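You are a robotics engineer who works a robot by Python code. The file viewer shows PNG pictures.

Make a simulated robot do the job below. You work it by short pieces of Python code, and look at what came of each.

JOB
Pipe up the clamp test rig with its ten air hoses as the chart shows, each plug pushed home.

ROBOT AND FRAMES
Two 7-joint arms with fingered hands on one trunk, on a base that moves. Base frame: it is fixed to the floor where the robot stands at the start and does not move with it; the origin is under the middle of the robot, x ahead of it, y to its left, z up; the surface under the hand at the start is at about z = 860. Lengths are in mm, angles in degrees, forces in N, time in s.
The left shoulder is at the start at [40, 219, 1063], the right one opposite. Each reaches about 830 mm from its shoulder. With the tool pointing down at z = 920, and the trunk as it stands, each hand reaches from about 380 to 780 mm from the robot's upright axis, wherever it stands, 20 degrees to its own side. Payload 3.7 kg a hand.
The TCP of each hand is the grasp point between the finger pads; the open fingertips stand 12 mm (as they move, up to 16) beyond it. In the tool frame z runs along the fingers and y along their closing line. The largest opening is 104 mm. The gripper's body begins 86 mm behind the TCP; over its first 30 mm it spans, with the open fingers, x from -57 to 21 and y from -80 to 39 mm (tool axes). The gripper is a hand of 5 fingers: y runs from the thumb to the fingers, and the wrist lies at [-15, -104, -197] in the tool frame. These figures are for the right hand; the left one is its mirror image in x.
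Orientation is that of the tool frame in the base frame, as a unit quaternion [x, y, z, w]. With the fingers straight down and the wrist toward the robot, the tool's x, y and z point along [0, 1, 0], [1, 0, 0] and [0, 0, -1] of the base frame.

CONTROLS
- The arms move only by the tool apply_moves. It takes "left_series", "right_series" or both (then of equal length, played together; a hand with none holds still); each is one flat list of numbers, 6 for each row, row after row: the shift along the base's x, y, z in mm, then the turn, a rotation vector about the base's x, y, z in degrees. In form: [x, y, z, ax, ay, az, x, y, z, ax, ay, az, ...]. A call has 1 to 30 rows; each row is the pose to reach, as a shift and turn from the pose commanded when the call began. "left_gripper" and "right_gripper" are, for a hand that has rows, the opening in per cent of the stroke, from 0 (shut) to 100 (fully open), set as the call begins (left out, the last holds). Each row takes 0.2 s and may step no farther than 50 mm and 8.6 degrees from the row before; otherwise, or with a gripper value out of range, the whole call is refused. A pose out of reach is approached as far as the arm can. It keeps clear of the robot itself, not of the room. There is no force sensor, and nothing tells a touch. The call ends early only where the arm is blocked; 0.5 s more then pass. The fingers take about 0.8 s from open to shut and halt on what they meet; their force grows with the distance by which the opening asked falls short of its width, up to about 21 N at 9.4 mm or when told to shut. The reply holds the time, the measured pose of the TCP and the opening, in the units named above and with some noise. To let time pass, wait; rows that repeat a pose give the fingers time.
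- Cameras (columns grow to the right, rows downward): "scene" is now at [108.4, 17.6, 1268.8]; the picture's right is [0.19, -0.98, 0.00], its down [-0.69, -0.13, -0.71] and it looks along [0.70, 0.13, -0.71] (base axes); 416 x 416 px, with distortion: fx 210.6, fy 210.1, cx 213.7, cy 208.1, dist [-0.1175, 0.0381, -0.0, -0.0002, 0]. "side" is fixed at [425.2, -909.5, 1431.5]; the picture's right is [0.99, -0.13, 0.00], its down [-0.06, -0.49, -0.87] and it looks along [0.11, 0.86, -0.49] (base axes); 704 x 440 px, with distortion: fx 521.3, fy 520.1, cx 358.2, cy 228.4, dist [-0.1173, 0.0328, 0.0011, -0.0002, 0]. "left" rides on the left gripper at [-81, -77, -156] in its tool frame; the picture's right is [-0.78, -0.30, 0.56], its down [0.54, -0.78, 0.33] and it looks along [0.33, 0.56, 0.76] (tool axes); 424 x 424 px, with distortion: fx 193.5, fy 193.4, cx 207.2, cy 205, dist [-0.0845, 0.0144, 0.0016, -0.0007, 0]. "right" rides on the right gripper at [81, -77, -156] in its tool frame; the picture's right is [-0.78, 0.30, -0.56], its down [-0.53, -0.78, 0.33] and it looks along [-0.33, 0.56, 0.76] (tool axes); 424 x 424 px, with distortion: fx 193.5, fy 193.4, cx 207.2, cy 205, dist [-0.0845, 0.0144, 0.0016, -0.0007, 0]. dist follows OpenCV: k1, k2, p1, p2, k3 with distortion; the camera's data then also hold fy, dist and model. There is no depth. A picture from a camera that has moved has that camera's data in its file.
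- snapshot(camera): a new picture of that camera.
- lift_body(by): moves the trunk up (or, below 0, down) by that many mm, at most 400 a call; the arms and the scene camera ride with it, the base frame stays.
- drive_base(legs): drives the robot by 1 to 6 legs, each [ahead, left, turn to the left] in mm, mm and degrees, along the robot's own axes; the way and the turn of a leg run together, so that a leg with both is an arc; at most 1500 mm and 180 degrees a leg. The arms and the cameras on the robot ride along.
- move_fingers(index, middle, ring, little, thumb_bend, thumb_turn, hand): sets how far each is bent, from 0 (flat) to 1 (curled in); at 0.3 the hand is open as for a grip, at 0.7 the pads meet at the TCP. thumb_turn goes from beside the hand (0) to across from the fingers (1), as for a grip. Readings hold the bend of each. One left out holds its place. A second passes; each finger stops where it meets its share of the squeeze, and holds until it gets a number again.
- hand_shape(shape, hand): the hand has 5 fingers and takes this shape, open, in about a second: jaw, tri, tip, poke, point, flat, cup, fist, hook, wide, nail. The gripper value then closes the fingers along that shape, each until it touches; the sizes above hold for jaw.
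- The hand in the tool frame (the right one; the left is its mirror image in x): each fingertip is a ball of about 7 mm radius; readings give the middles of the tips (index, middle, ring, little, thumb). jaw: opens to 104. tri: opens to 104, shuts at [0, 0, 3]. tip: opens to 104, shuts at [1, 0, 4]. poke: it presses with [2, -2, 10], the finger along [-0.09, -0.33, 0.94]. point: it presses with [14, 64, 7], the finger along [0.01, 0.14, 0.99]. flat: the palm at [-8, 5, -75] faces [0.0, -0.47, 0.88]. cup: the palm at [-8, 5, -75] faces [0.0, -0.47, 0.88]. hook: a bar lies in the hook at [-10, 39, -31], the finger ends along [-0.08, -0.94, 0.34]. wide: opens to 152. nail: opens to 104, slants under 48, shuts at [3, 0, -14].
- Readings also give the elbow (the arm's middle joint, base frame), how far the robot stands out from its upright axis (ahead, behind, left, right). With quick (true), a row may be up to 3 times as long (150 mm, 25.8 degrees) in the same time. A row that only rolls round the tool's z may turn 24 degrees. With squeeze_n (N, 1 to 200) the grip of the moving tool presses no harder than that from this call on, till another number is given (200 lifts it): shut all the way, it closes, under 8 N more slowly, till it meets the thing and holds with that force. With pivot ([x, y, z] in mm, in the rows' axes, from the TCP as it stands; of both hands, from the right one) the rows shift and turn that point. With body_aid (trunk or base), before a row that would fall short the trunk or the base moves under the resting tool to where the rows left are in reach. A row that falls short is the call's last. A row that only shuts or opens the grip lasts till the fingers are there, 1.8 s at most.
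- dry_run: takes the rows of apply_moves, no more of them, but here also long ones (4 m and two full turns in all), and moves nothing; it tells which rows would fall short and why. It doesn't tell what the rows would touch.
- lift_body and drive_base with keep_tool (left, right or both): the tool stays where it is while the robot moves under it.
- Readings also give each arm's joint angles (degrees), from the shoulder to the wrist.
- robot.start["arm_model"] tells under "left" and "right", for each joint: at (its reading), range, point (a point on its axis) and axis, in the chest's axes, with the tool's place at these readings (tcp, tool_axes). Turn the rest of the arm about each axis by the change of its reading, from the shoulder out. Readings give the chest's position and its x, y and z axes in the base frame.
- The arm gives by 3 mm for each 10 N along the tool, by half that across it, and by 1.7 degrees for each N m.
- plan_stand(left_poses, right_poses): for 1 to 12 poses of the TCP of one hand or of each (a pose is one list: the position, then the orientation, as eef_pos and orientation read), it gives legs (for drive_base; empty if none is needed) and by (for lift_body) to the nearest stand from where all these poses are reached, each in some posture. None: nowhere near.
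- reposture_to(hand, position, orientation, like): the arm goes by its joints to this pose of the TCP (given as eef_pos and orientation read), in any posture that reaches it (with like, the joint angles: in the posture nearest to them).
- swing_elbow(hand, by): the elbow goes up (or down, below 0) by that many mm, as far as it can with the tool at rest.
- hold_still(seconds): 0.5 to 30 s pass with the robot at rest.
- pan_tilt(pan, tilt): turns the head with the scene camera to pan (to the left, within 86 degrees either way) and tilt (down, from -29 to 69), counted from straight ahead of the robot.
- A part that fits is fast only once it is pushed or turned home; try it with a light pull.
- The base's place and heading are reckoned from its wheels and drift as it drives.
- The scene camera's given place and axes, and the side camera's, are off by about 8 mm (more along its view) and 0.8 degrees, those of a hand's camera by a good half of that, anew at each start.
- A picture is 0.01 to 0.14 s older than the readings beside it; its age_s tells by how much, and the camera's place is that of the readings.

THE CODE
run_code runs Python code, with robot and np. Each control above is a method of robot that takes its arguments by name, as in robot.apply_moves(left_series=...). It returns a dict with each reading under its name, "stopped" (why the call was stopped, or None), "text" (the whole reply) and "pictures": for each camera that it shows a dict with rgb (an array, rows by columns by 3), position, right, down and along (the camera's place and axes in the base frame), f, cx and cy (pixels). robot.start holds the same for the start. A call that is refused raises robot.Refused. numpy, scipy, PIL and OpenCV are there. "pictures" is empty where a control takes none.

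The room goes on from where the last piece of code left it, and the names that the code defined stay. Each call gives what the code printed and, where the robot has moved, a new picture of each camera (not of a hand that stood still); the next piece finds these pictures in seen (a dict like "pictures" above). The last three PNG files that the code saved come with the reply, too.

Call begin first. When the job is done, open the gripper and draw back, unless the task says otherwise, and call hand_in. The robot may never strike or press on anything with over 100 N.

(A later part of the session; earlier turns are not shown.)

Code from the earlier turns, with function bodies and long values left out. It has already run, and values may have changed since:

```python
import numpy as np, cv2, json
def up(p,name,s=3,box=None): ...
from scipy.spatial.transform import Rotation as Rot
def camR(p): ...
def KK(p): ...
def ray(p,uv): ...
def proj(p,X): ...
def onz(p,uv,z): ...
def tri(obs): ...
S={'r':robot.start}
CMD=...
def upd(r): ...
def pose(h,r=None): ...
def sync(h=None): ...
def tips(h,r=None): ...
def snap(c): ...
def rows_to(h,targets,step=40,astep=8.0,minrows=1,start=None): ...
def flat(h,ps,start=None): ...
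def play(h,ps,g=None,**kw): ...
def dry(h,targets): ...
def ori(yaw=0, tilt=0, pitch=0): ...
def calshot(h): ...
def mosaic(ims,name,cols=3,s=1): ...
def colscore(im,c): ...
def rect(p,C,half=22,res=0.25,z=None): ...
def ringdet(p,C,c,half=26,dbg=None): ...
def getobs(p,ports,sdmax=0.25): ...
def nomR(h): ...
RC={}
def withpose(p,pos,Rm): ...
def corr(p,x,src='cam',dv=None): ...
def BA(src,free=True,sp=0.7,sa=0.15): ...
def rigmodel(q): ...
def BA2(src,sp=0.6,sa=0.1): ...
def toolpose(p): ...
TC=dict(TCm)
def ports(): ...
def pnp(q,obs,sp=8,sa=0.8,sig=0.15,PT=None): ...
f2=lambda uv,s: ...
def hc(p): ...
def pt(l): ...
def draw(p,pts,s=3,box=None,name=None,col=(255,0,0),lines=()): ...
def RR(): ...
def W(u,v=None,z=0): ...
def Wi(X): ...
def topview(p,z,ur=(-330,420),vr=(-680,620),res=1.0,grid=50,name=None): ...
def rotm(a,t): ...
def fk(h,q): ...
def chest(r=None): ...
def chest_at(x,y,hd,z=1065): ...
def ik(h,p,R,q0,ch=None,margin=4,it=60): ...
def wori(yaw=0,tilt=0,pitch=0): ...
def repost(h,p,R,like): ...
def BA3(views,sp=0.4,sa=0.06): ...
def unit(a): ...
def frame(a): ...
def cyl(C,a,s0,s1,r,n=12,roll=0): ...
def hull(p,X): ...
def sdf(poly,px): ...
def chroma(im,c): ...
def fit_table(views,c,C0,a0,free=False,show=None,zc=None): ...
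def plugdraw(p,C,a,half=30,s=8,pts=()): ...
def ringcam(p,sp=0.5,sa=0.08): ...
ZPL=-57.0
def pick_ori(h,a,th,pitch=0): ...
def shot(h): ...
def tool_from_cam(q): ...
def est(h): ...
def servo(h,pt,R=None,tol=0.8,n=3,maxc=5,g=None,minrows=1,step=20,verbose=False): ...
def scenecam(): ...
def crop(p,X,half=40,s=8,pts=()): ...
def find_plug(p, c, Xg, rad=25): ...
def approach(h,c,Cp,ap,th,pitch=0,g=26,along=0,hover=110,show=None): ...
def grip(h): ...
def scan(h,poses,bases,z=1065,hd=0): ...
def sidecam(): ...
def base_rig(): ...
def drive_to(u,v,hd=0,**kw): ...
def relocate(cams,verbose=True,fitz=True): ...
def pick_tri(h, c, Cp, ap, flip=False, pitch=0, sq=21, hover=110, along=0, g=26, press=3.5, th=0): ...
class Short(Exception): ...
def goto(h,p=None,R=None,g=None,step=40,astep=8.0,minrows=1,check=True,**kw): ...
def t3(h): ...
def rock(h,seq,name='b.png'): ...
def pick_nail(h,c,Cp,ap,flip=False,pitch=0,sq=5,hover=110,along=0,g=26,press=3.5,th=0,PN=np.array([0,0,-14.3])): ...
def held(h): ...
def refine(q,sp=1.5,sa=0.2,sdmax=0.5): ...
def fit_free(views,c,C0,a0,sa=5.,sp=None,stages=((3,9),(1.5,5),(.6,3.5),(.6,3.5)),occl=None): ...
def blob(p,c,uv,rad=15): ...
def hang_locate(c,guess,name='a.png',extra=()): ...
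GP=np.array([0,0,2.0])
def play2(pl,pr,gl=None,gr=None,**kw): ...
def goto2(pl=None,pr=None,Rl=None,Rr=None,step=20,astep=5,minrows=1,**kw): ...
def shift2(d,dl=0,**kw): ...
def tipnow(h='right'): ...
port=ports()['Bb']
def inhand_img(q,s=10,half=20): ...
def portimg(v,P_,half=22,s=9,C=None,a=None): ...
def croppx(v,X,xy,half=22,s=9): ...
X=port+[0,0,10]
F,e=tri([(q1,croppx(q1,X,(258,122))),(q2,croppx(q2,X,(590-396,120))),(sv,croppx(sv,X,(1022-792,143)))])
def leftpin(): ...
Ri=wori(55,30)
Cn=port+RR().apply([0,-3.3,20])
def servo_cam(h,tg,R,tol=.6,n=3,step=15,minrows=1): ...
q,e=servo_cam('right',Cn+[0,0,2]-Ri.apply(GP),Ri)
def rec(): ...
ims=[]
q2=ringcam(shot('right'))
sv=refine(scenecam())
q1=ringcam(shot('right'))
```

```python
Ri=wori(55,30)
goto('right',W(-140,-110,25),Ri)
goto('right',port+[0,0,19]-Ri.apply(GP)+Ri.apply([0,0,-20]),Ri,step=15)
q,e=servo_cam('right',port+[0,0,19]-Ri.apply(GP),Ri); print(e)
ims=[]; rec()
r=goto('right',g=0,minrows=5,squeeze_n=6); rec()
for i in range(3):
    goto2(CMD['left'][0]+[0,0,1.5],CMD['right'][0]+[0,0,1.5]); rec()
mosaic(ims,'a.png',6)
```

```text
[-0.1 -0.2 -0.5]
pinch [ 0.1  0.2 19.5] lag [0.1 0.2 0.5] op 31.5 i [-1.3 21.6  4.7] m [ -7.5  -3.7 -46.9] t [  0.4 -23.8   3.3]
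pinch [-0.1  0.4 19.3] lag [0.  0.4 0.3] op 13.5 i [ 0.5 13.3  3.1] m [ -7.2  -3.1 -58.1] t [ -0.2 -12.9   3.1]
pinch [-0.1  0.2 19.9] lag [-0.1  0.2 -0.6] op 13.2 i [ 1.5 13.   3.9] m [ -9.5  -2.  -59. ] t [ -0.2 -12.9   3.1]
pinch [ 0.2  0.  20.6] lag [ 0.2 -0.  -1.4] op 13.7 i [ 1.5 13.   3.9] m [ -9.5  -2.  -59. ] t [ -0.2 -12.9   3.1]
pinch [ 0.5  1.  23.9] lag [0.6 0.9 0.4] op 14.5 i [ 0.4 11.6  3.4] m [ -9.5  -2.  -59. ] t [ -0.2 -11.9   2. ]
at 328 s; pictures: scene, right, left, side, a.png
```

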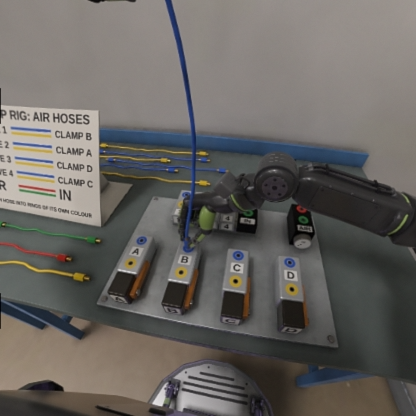

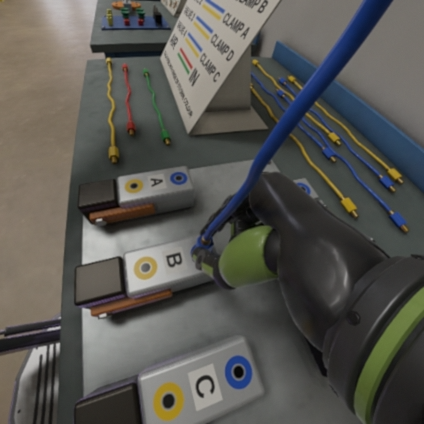

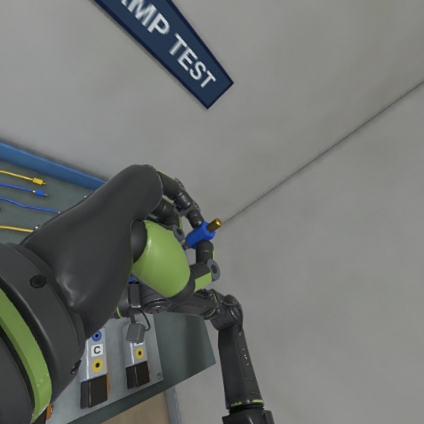

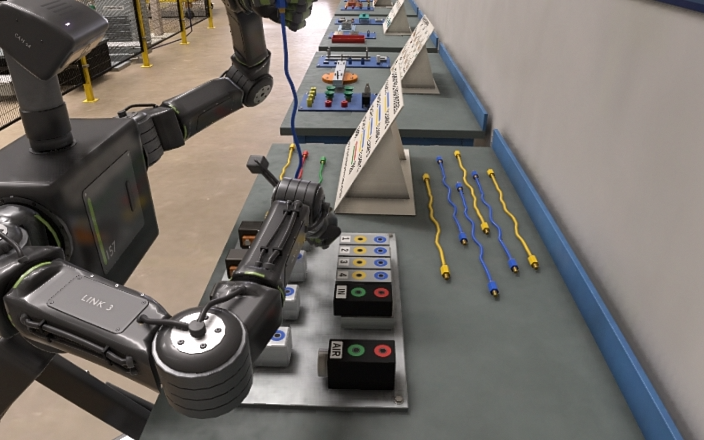

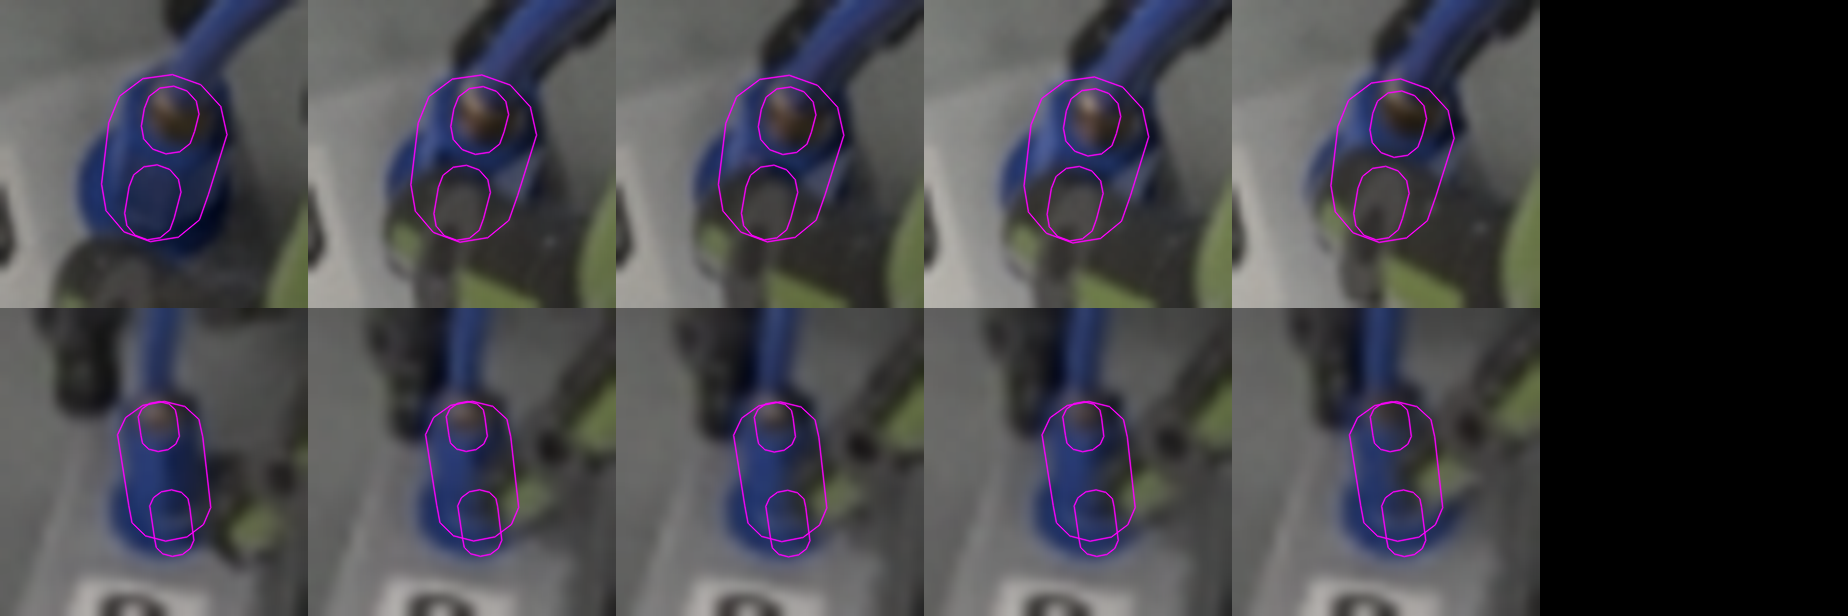

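```python
goto('right',g=28,minrows=4)
goto('right',W(-140,-110,35),wori(55,35))
def camto(h,campos,R): return np.array(campos,float)-R.apply(TC[h])
for yaw,t_,pi,cp in [(70,0,60,(-215,-165,50)),(80,0,60,(-190,-175,50)),(60,10,55,(-230,-160,55)),(45,0,60,(-250,-130,50))]:
    R=wori(yaw,t_,pi); tp=camto('right',W(cp),R); q_,e_,pts=ik('right',tp,R,S['r']['right_joint angles'])
    cam=withpose(q,W(cp),R.as_matrix()@RC['right'])
    print(yaw,Wi(tp),'wrist',Wi(pts[5]),'elbow',Wi(pts[3]),'uv',proj(cam,port)[0],dry('right',[(tp,R)])['text'][:160].split('\n')[0])
```

```text
70 [-79.5 -28.7  38.6] wrist [-141.7 -243.5   46.8] elbow [-253.7 -511.9    7.8] uv [103.3 275.2] every row is in reach
80 [-80.2 -17.3  38.6] wrist [-104.2 -239.5   46.7] elbow [-266.2 -470.7  -33.5] uv [ 98.4 271.9] every row is in reach
60 [-93.6 -28.3  21.8] wrist [-159.7 -240.7   46.2] elbow [-263.8 -510.    -6.7] uv [135.4 272.2] every row is in reach
45 [-69.6 -63.7  38.6] wrist [-216.7 -232.1   46.8] elbow [-296.7 -498.2  -47.6] uv [ 89.9 275. ] every row is in reach
at 331 s; pictures: scene, right, side
```

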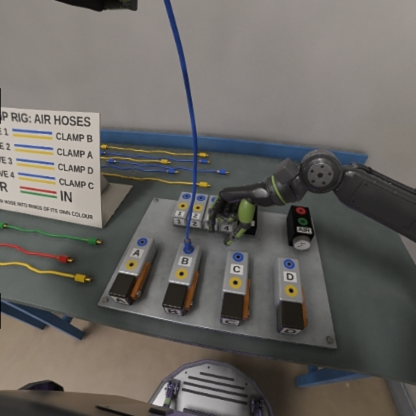

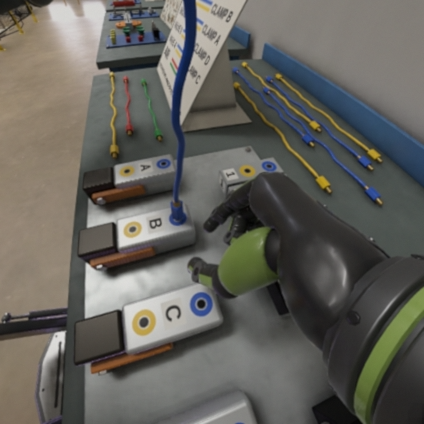

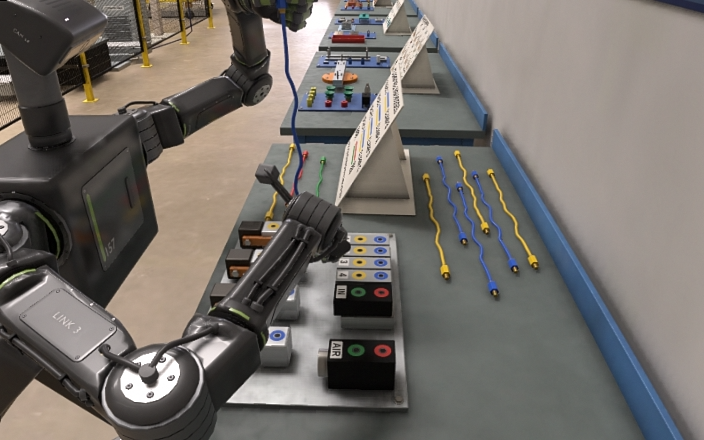

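```python
Ri=wori(55,22)
GB=np.array([0,0,3.5])
goto('right',port+[0,0,41]-Ri.apply(GB)+Ri.apply([0,0,-20]),Ri,step=15)
q,e=servo_cam('right',port+[0,0,41]-Ri.apply(GB),Ri); print(e)
ims=[]; rec()
r=goto('right',g=0,minrows=5,squeeze_n=8); rec()
for i in range(6):
    goto2(CMD['left'][0]+[0,0,-.5],CMD['right'][0]+[0,0,-2.5]); rec()
mosaic(ims,'a.png',4)
```

```text
[-0.3 -0.1 -0.3]
pinch [ 0.7 -0.2 42.7] lag [0.3 0.1 0.3] op 31.8 i [ 0.2 21.4  3. ] m [ -9.3  -4.2 -46.9] t [ -0.3 -22.    2.4]
pinch [ 0.9 -0.3 43.5] lag [ 0.4 -0.   1.1] op 0.2 i [3.9 5.9 5.4] m [ -9.1  -4.  -56. ] t [  2.5 -10.6   4. ]
pinch [ 0.3  0.5 42.7] lag [-0.1  0.9  2.8] op 0.2 i [3.9 5.9 5.4] m [ -9.1  -2.3 -59. ] t [  2.5 -10.6   4. ]
pinch [-0.3  0.6 41.8] lag [-0.7  1.   4.4] op 0.2 i [3.9 5.9 5.4] m [ -9.1  -2.3 -59. ] t [ 2.  -9.9  4.1]
pinch [ 0.5  0.8 40.6] lag [0.2 1.1 5.7] op 0.2 i [3.9 5.9 5.4] m [ -9.1  -2.3 -59. ] t [ 2.  -9.9  4.1]
pinch [ 1.2  0.8 37.5] lag [0.9 1.  5.1] op 0.2 i [2.8 6.8 5.5] m [ -8.9  -1.9 -57.9] t [  1.1 -11.4   3.1]
pinch [ 1.1  0.3 36.4] lag [0.7 0.5 6.5] op 0.2 i [1.7 6.2 5.4] m [ -9.3  -3.1 -55.1] t [  1.1 -11.4   3.1]
pinch [ 1.3  0.7 35.7] lag [0.9 0.9 8.3] op 0.2 i [1.7 6.2 5.4] m [ -9.3  -3.1 -55.1] t [ 1.4 -9.6  2.3]
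at 341 s; pictures: scene, right, side, a.png
```

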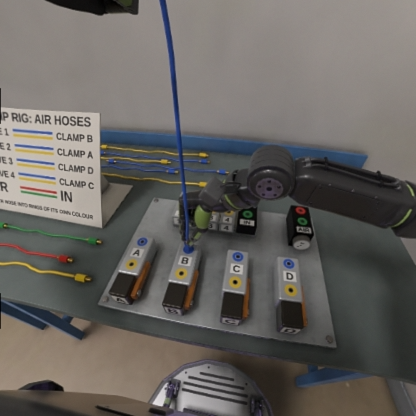

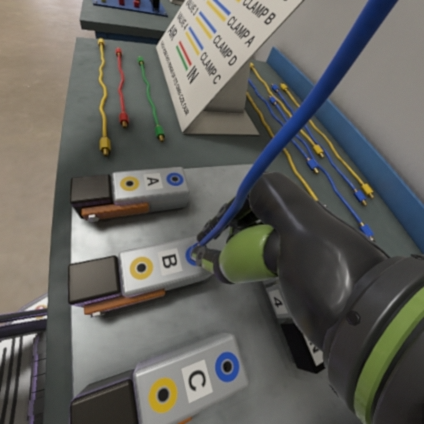

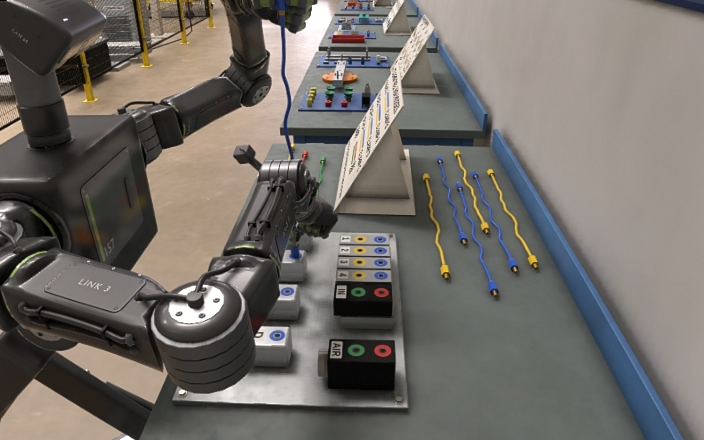

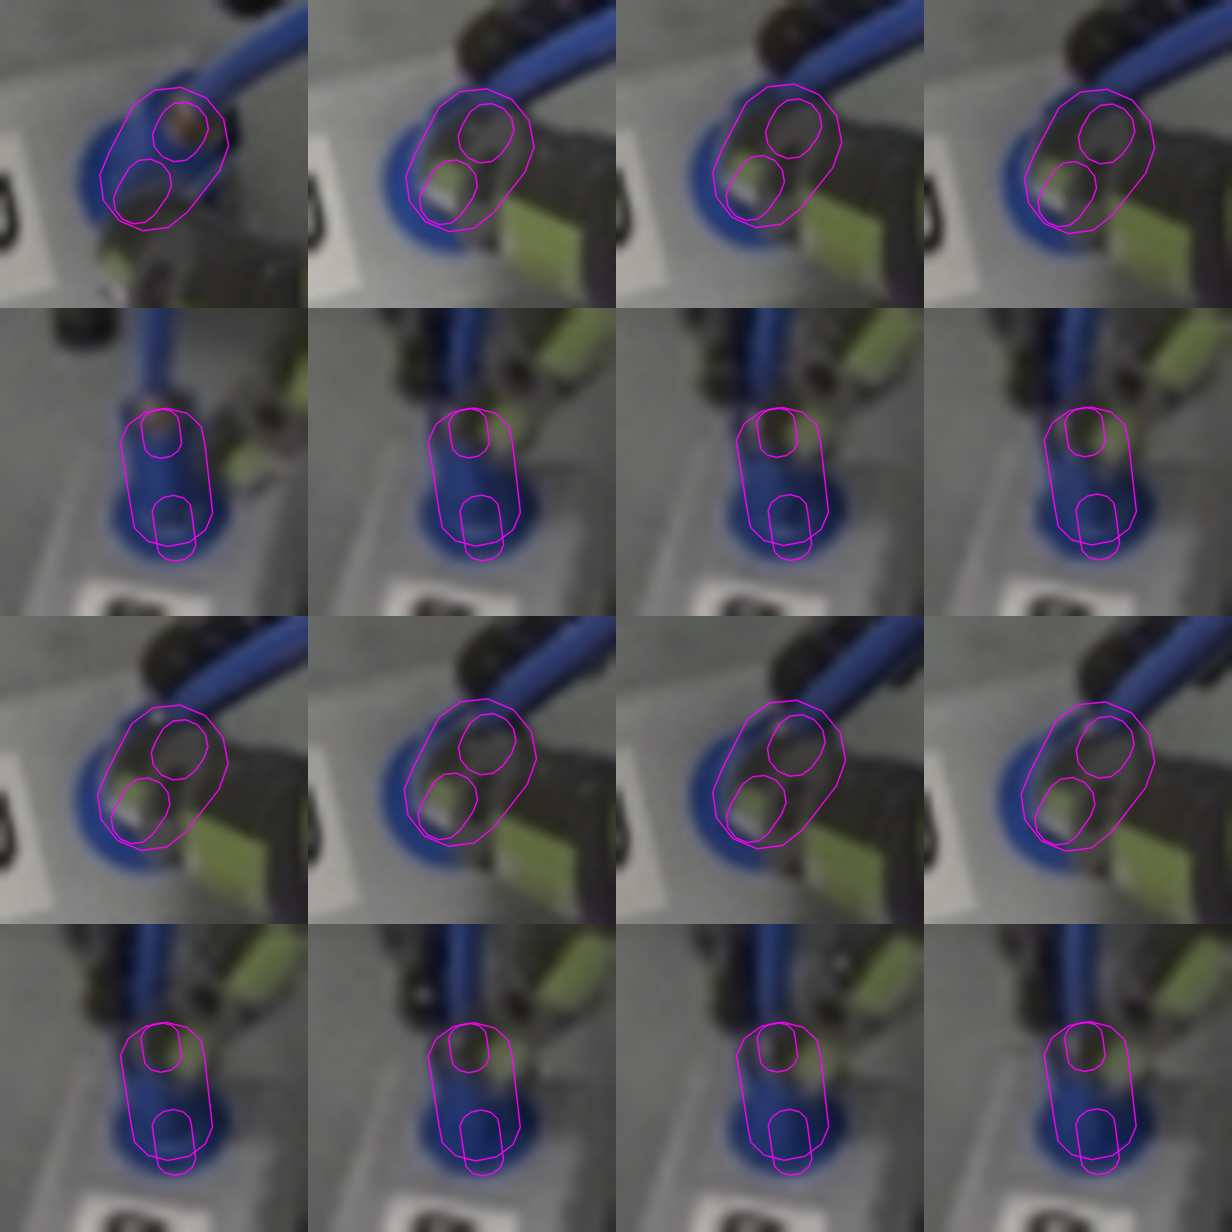

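```python
ims=[]
for i in range(2):
    goto2(CMD['left'][0]+[0,0,-.5],CMD['right'][0]+[0,0,-2]); rec()
goto('right',CMD['right'][0]+[0,0,12],minrows=2); rec()
goto('right',g=28,minrows=4)
goto('right',W(-140,-110,35),wori(55,35))
q2=ringcam(shot('right')); sv=refine(scenecam())
goto('right',W(-100,-150,40),wori(0,60))
q1=ringcam(shot('right'))
mosaic([crop(v,port+[0,0,10],22,9) for v in (q1,q2,sv)]+[portimg(v,port) for v in (q1,q2,sv)],'b.png',3)
```

```text
pinch [ 1.3  0.9 35.2] lag [1.  1.1 9.8] op 0.2 i [1.7 6.2 5.4] m [ -9.3  -3.1 -55.1] t [  1.2 -10.7   2.5]
OFF right 10.6 0.6 clock: 343.3
left_eef_pos: [424.7, -100.0, 1345.2]
left_orientation: [0.558, 0.48, -0.514, 0.441]
left_opening: 10.9
left_shape: nail
left_bend: [0.74, 0.99, 1.0, 1.0, 0.5, 1.0]
left_fingertips: [[-4.
pinch [ 1.3  1.3 34.7] lag [0.3 1.1 0.7] op 0.2 i [2.1 4.6 5. ] m [ -9.3  -3.1 -55.1] t [ -0.4 -11.4   3.3]
OFF right err 8.0 0.8 at [428.  -86.9 945.6] clock: 344.2
left_eef_pos: [426.3, -101.5, 1345.9]
left_orientation: [0.558, 0.48, -0.514, 0.441]
left_opening: 10.9
left_shape: nail
left_bend: [0.74, 0.99, 1.0, 1.0, 0.5, 1.0]
left_fingertips: [[-4.3, 11.5, -14.4], [8.5, -1.9, -57.8], [24.6, -4.5, -63.9], [37.1, -5.2, -69.3], [-2.0, -13.5, -15.4]]
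left_joint angles: [98.2, 58.1, -38.9, 118.7, 96.7, -55.0, 111.2]
left_elbow: [333.5, 306.4, 1131.1
pinch [ 1.3  0.6 37. ] lag [-0.4  0.8 -0.9] op 0.2 i [1.2 5.5 3.9] m [ -9.3  -3.1 -55.1] t [ -0.1 -10.9   3.8]
at 349 s; pictures: scene, right, side, b.png
```

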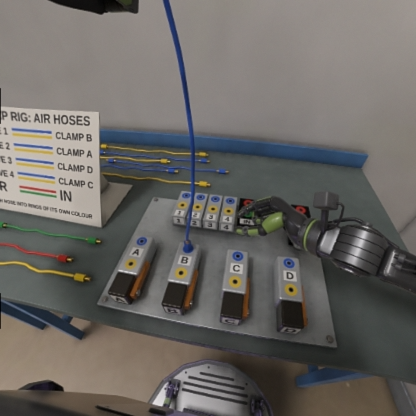

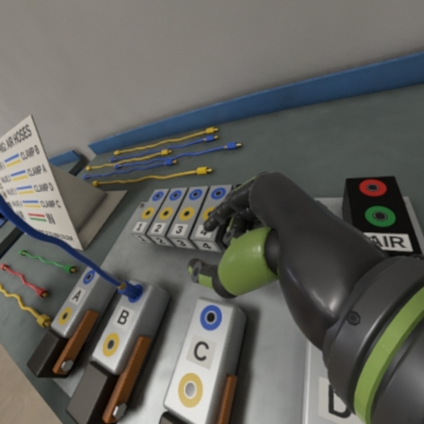

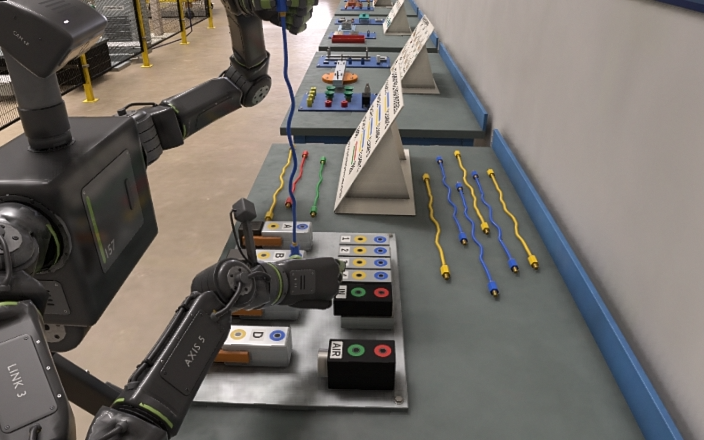

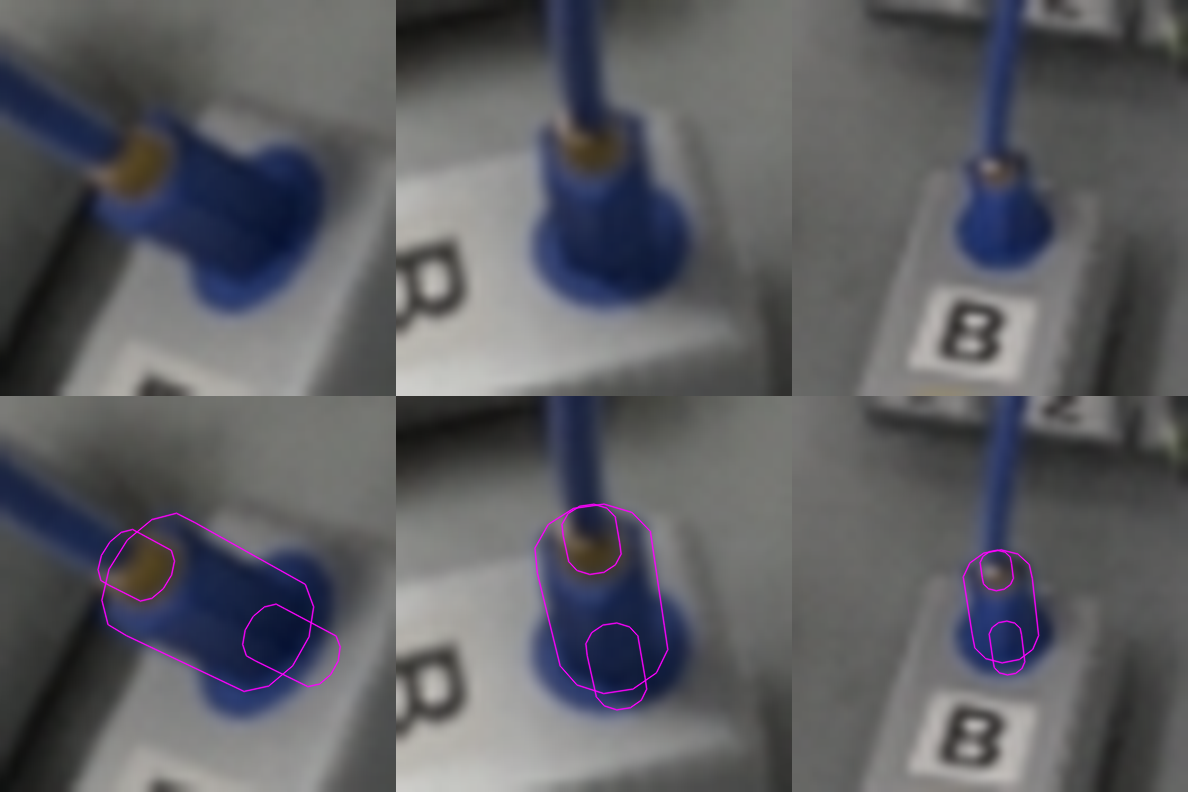

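```python
from scipy.optimize import minimize
def rod2d(end=None,L=404.,Lg=120.,N=30,zb=30.,mp=60.,table=None,th0=None,ext=18.,end_ang=None):
    # planar rod, clamped upright at (0,zb); angles from vertical. mp: plug weight in mm of hose
    l=L/N; ls=np.r_[np.full(N,l),ext]; k=1/Lg**3
    def geo(th): t=np.r_[th,th[-1]+(th[-1]-th[-2])*.25]; return np.cumsum(ls*np.sin(t)),zb+np.cumsum(ls*np.cos(t)),t
    def E(th):
        x,z,t=geo(th); d=np.diff(np.r_[0,th]); w=np.r_[2,np.ones(N-1)]
        e=.5*np.sum(w*d*d)/l+k*(l*np.sum(z[:N])+mp*z[-1])
        if end is not None: e+=1e-3*((x[-1]-end[0])**2+(z[-1]-end[1])**2)
        if end_ang is not None: e+=.5*(t[-1]-end_ang)**2
        if table is not None: e+=1e-4*(np.sum(np.minimum(z[:N]-table-3,0)**2)+min(z[-1]-table-7.5,0)**2+min(z[-1]+24*np.cos(t[-1])-table-4*abs(np.sin(t[-1])),0)**2)
        return e*1e3
    th=np.linspace(.1,2.2,N) if th0 is None else th0
    s=minimize(E,th,method='BFGS'); x,z,t=geo(s.x); return x,z,t,s.x
for Lg in(100,120,150):
    x,z,t,th=rod2d(table=-53,Lg=Lg); print('rest',Lg,round(x[-1]),round(z[-1]),round(np.degrees(t[-1])),'apex',round(z.max()),'z at 120,160:',np.interp([120,160],x,z))
th=None
for e in [(60,440),(130,410),(210,350),(280,250),(320,150),(325,60),(310,0),(250,40),(200,50),(165,30),(165,80),(260,30)]:
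    x,z,t,th=rod2d(e,th0=th); print(e,round(np.degrees(t[-1])),'apex',round(z.max()))
```

```text
rest 100 366 -46 84 apex 70 z at 120,160: [36.6  2.9]
rest 120 363 -46 98 apex 82 z at 120,160: [65.4 40.6]
rest 150 347 -37 121 apex 100 z at 120,160: [95.4 80.5]
(60, 440) -9 apex 440
(130, 410) -9 apex 410
(210, 350) -5 apex 350
(280, 250) 2 apex 250
(320, 150) 17 apex 150
(325, 60) 31 apex 82
(310, 0) 40 apex 82
(250, 40) -1 apex 72
(200, 50) -24 apex 67
(165, 30) -33 apex 65
(165, 80) -46 apex 80
(260, 30) 6 apex 73
at 349 s; pictures: none, as the robot has not moved
```

```python
th=None
for e in [(165,30),(200,30),(260,0),(280,-30),(300,0),(310,60),(300,120),(280,180),(250,250),(200,320),(140,380),(70,430)]:
    x,z,t,th=rod2d(e,th0=np.linspace(.1,3,30) if th is None else th); print(e,round(np.degrees(t[-1])),'apex',round(z.max()))
def endR(R0,az,ang):
    # turn R0 (plug up) by ang towards the rig azimuth az (0: back, -90: right)
    d=RR().apply([np.cos(np.radians(az)),np.sin(np.radians(az)),0]); return Rot.from_rotvec(np.cross([0,0,1],d)*np.radians(ang))*R0, d
PNL=np.array([-3,-1,-14.])
R0=wori(0,-90)
for az in (0,-30,-60,-90):
    q_=np.array(S['r']['left_joint angles']); out=[]
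    for (x_,z_),ang in [((70,430),20),((140,380),45),((200,320),65),((250,250),85),((280,180),100),((300,120),110),((300,60),120),((290,0),130),((280,-30),135)]:
        R,d=endR(R0,az,ang); tp=port+d*x_+[0,0,z_]-R.apply(PNL); q_,e_,pts=ik('left',tp,R,q_); out.append(round(e_))
    print(az,out,q_,'cam',Wi(tp+R.apply(TC['left'])),'tcp',Wi(tp),'wrist',Wi(pts[5]),'elbow',Wi(pts[3]))
```

```text
(165, 30) 197 apex 192
(200, 30) 181 apex 188
(260, 0) 160 apex 157
(280, -30) 153 apex 136
(300, 0) 140 apex 142
(310, 60) 127 apex 162
(300, 120) 118 apex 188
(280, 180) 108 apex 217
(250, 250) 92 apex 252
(200, 320) 75 apex 320
(140, 380) 55 apex 380
(70, 430) -15 apex 430
0 [0, 0, 0, 0, 9, 28, 40, 50, 53] [  73.8   18.1  -61.8   26.   124.1 -100.9  128.2] cam [231.9  97.2 -43. ] tcp [119.2 -59.3 -40.6] wrist [114.8 137.4  65.1] elbow [-171.3  100.   118.7]
-30 [0, 0, 0, 76, 47, 72, 88, 101, 106] [  88.2   -2.8  -92.4   26.   119.8 -106.4  109.7] cam [ 259.4 -188.3    0.1] tcp [  72.  -191.5  -45.4] wrist [105.5 -97.6 148.2] elbow [-178.   -22.5  160. ]
-60 [0, 0, 0, 0, 28, 56, 74, 89, 95] [  90.9  -19.   -96.    40.    85.8 -111.    86. ] cam [  70.9 -432.7   17.1] tcp [ -28.8 -281.3  -48.8] wrist [ -22.5 -297.3  160.1] elbow [-189.9  -56.7  175.6]
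-90 [0, 0, 0, 0, 0, 32, 53, 70, 75] [  91.6  -19.   -98.2   86.3   59.9 -111.    83. ] cam [-235.  -481.5    3.3] tcp [-157.  -313.3  -49.8] wrist [-247.1 -341.2  135.5] elbow [-189.9  -56.6  178.6]
at 349 s; pictures: none, as the robot has not moved
```

```python
goto('right',W(-120,-420,120),wori(20,30))
def laypath(port,az,seq,spin=0):
    out=[]
    for k,((x_,z_),ang) in enumerate(seq):
        f=(k+1)/len(seq)
        R,d=endR(wori(spin*f,-90),az,ang); out.append((port+d*x_+[0,0,z_]-R.apply(PNL),R))
    return out
seq=[((70,425),20),((140,385),42),((200,330),60),((260,255),76),((305,175),88),((335,100),95),((350,30),98),((355,-25),98)]
for az,sp in [(-30,0),(-30,30),(-30,50),(-35,45),(-25,50),(-20,60)]:
    q_=np.array(S['r']['left_joint angles']); out=[]
    for tp,R in laypath(port,az,seq,sp): q_,e_,pts=ik('left',tp,R,q_); out.append(round(e_))
    print(az,sp,out,q_,'cam',Wi(tp+R.apply(TC['left'])),'tcp',Wi(tp),'wrist',Wi(pts[5]),'elbow',Wi(pts[3]),'z',RR().inv().apply(R.apply([0,0,1])))
```

```text
-30 0 [0, 0, 0, 1, 38, 63, 76, 80] [ 88.   -3.  -91.1  26.3 113.2 -83.7  93.9] cam [ 275.8 -197.7   88.7] tcp [ 140.1 -230.8  -44.4] wrist [ 104.8 -102.2  148.9] elbow [-178.1  -24.8  160. ] z [-0.5 -0.7 -0.5]
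-30 30 [0, 0, 0, 0, 33, 57, 68, 73] [  93.5  -10.5 -103.9   26.    98.7  -85.9   98.7] cam [ 238.5 -269.   112.4] tcp [ 142.3 -225.7  -49.1] wrist [  83.7 -164.5  175.5] elbow [-189.6  -57.7  172.9] z [-0.4 -0.4 -0.9]
-30 50 [0, 0, 0, 0, 33, 61, 82, 95] [  90.6  -19.  -111.9    6.    86.4  -90.1   92.2] cam [ 209.6 -316.6  104.3] tcp [ 144.5 -221.6  -50.4] wrist [  63.1 -191.8  164.6] elbow [-179.1  -27.7  187.3] z [-0.2 -0.1 -1. ]
-35 45 [0, 0, 0, 0, 31, 65, 89, 102] [  90.5  -19.  -111.1    6.    84.8  -90.1   90. ] cam [ 184.6 -347.6  104.3] tcp [ 127.9 -247.3  -50.4] wrist [  55.7 -207.   163.5] elbow [-181.7  -35.9  186.1] z [-0.2 -0.1 -1. ]
-25 50 [0, 0, 0, 0, 36, 61, 73, 80] [  91.   -19.  -110.4    6.    90.8  -89.9   93.3] cam [ 238.1 -271.4  108.1] tcp [ 158.2 -195.7  -50.2] wrist [  70.6 -175.3  170. ] elbow [-176.4  -18.   188.9] z [-0.2 -0.2 -1. ]
-20 60 [0, 0, 0, 0, 36, 61, 73, 80] [  90.8  -19.  -112.4    6.    88.4  -90.8   96.2] cam [ 251.2 -248.6  104.3] tcp [ 170.5 -166.4  -50.4] wrist [  72.6 -170.7  166.8] elbow [-175.8  -16.1  188.7] z [-0.2 -0.1 -1. ]
at 351 s; pictures: scene, right, side
```

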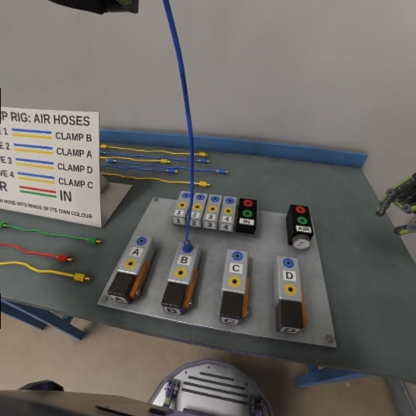

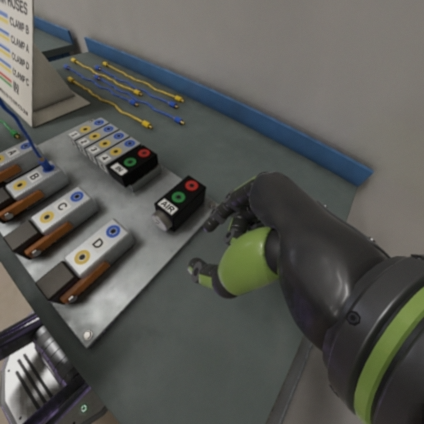

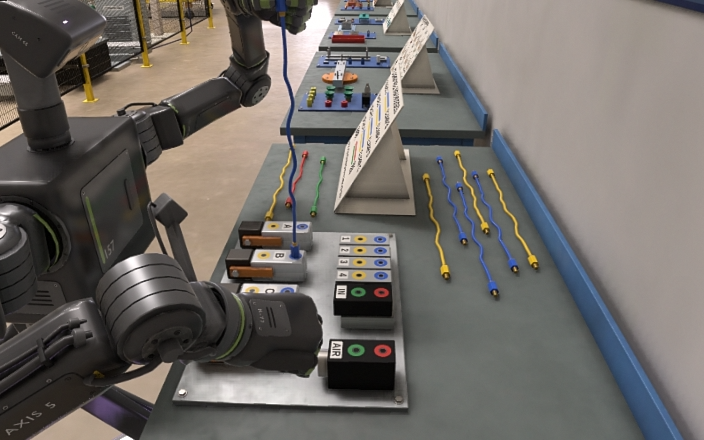

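```python
seq=[((70,425),12),((140,385),25),((200,330),35),((260,255),42),((305,175),48),((335,100),52),((345,30),58),((350,-15),64)]
for az,sp in [(-35,0),(-35,20),(-45,0),(-45,20)]:
    q_=np.array(S['r']['left_joint angles']); out=[]
    for tp,R in laypath(port,az,seq,sp): q_,e_,pts=ik('left',tp,R,q_); out.append(round(e_))
    print(az,sp,out,q_,'cam',Wi(tp+R.apply(TC['left'])),'tcp',Wi(tp),'wrist',Wi(pts[5]),'elbow',Wi(pts[3]),'z',RR().inv().apply(R.apply([0,0,1])),dry('left',laypath(port,az,seq,sp))['text'][:100].split('\n')[0])
```

```text
-35 0 [0, 0, 0, 0, 0, 0, 0, 0] [ 84.1  -9.9 -72.5  15.2  94.7 -68.4  70.7] cam [ 176.  -190.6  137.6] tcp [ 123.4 -255.7  -36.3] wrist [  99.  -114.6  135.8] elbow [-174.7   -9.5  146.5] z [-0.3 -0.8 -0.5] every row is in reach
-35 20 [0, 0, 0, 0, 0, 0, 0, 0] [ 85.9  -2.9 -84.5  42.5  75.9 -65.7 102.5] cam [ 139.3 -230.7  152. ] tcp [ 126.7 -253.4  -39.1] wrist [  51.6 -167.4  153.3] elbow [-167.6   27.7  151.6] z [-0.  -0.7 -0.7] every row is in reach
-45 0 [0, 0, 0, 0, 0, 0, 0, 0] [ 83.9  -6.6 -79.7  37.2  87.2 -66.3  84.6] cam [ 123.9 -261.8  146.9] tcp [  84.4 -300.7  -37.8] wrist [  55.  -178.6  147.3] elbow [-171.3    8.1  142.7] z [-0.3 -0.7 -0.6] every row is in reach
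-45 20 [0, 0, 0, 0, 0, 0, 0, 0] [ 87.9  -6.  -90.   51.9  69.2 -67.2 110.1] cam [  82.4 -299.3  152.7] tcp [  88.1 -298.5  -40.1] wrist [   1.3 -227.8  153.6] elbow [-169.7   10.6  160.4] z [-0.  -0.6 -0.8] every row is in reach
at 351 s; pictures: scene, side
```

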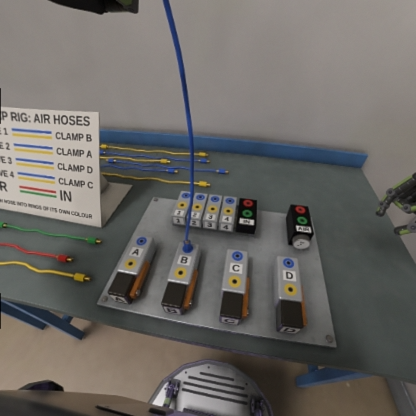

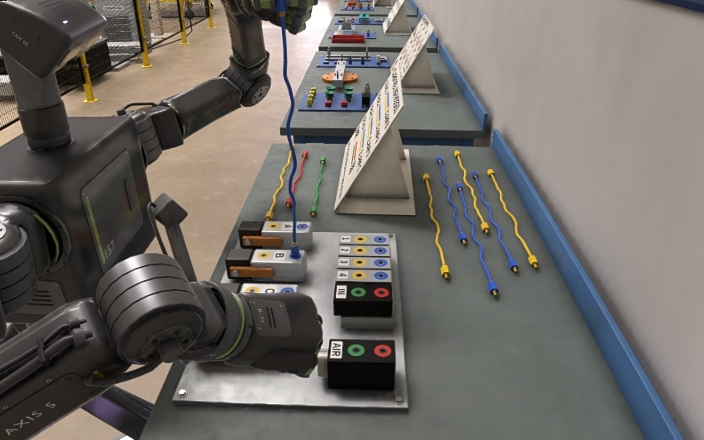

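```python
def play(h,ps,g=None,press=False,**kw):
    r=None
    for i in range(0,len(ps),30):
        ch=ps[i:i+30]; a={h+'_series':flat(h,ch)}
        if g is not None and i==0: a[h+'_gripper']=g
        r=upd(robot.apply_moves(**a,**kw))
        p,R=pose(h); e=np.linalg.norm(p-ch[-1][0]); ea=np.degrees((R*ch[-1][1].inv()).magnitude())
        if r['stopped'] or e>(16 if press else 9) or ea>4:
            print('OFF',h,'err',e.round(1),ea.round(1),'at',Wi(p)); sync(h); S['ok']=False; return r
        CMD[h]=[ch[-1][0].copy(),ch[-1][1]]
    S['ok']=True
    return r
upd(robot.pan_tilt(pan=5,tilt=35))
ims=[];ims2=[]
path=laypath(port,-35,seq,20)
for k,(tp,R) in enumerate(path):
    goto('left',tp,R,step=25,astep=5); 
    if k%2==1: print(t3('left')); ims.append(crop(hc(shot('left')),pose('left')[0],40,5)); ims2.append(sidecam()['rgb'][20:380,200:560])
    if not held('left'): break
mosaic(ims,'a.png',4); mosaic(ims2,'b.png',4,1.2)
```

```text
op 10.7 i [ -4.1  11.2 -13.9] m [  8.5  -1.9 -57.8] t [ -2.  -13.8 -14.9]
op 10.7 i [ -4.1  11.2 -13.9] m [  8.5  -1.9 -57.8] t [ -2.  -13.8 -14.9]
op 10.6 i [ -4.3  12.7 -13.7] m [  8.5  -1.9 -57.8] t [ -2.  -13.9 -15. ]
op 10.5 i [ -4.3  12.7 -13.7] m [  8.5  -1.9 -57.8] t [ -2.  -13.9 -15. ]
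at 363 s; pictures: scene, left, side, a.png, b.png
```

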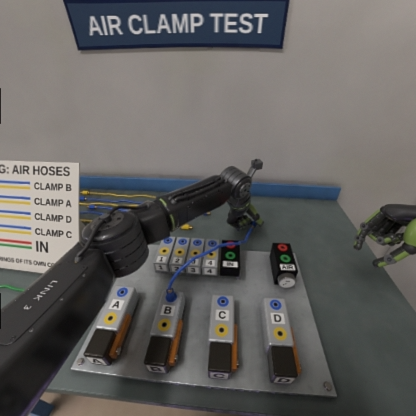

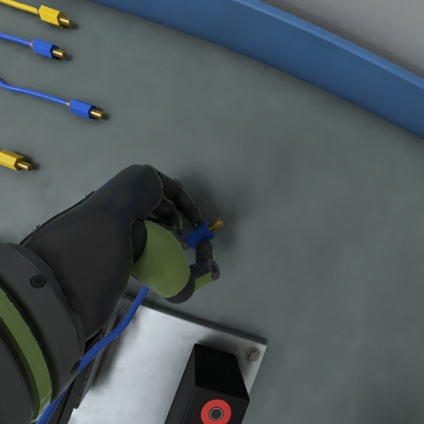

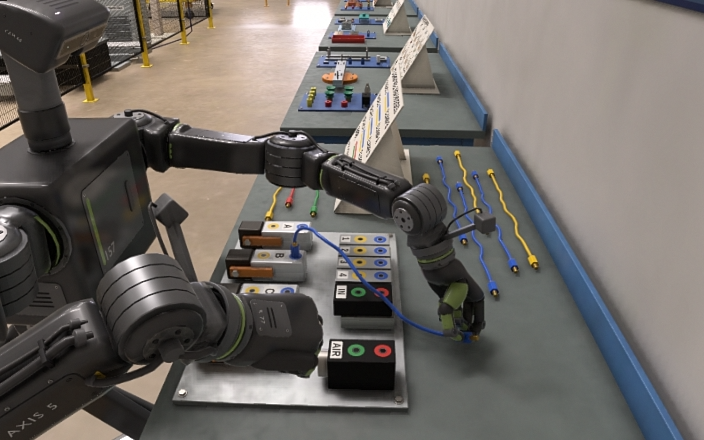

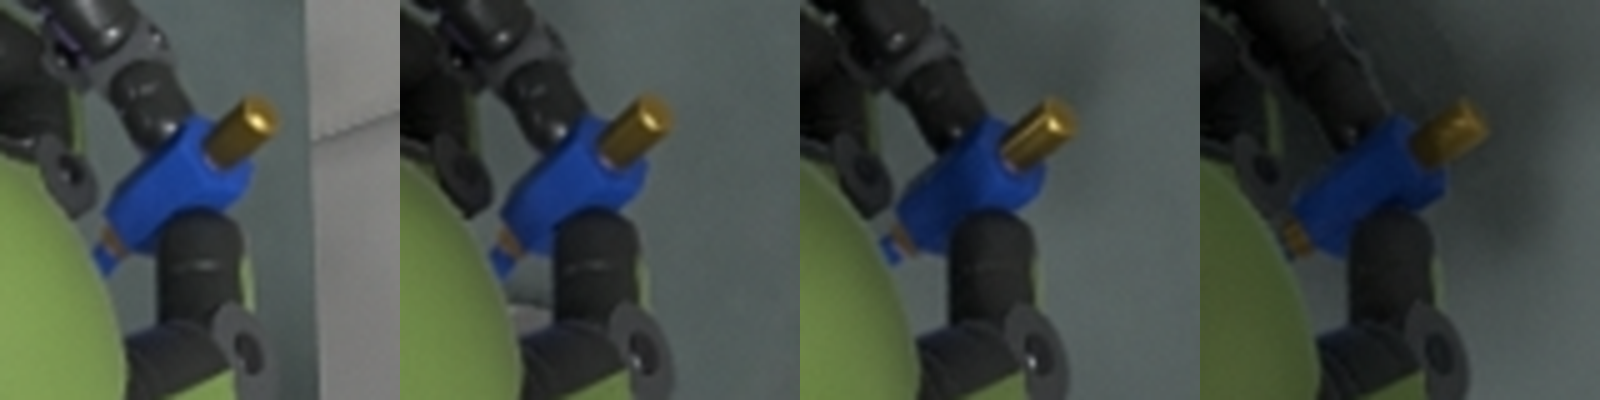

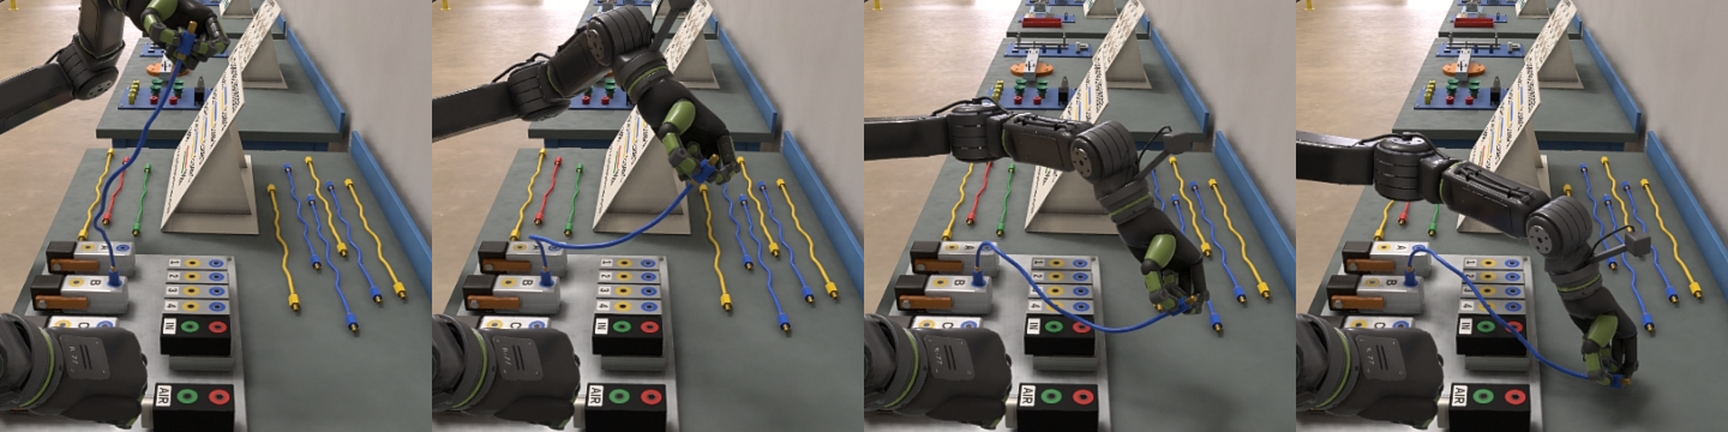

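```python
goto('left',g=40,minrows=5)
goto('left',CMD['left'][0]+RR().apply([-20,20,110]),step=25)
ql=hc(shot('left'))
goto('left',W(-120,60,230),wori(-20,-45))
sv=refine(scenecam()); dv=refine(sidecam()); qr=ringcam(shot('right'))
Cg=find_plug(dv,'b',W(135,-250,ZPL),45); print(Wi(Cg))
mosaic([crop(v,Cg,40,6) for v in (ql,sv,dv)],'a.png',3)
up(dv,'b.png',3,(230,180,560,420))
```

```text
[ 114. -281.  -57.]
at 373 s; pictures: scene, left, side, a.png, b.png
```

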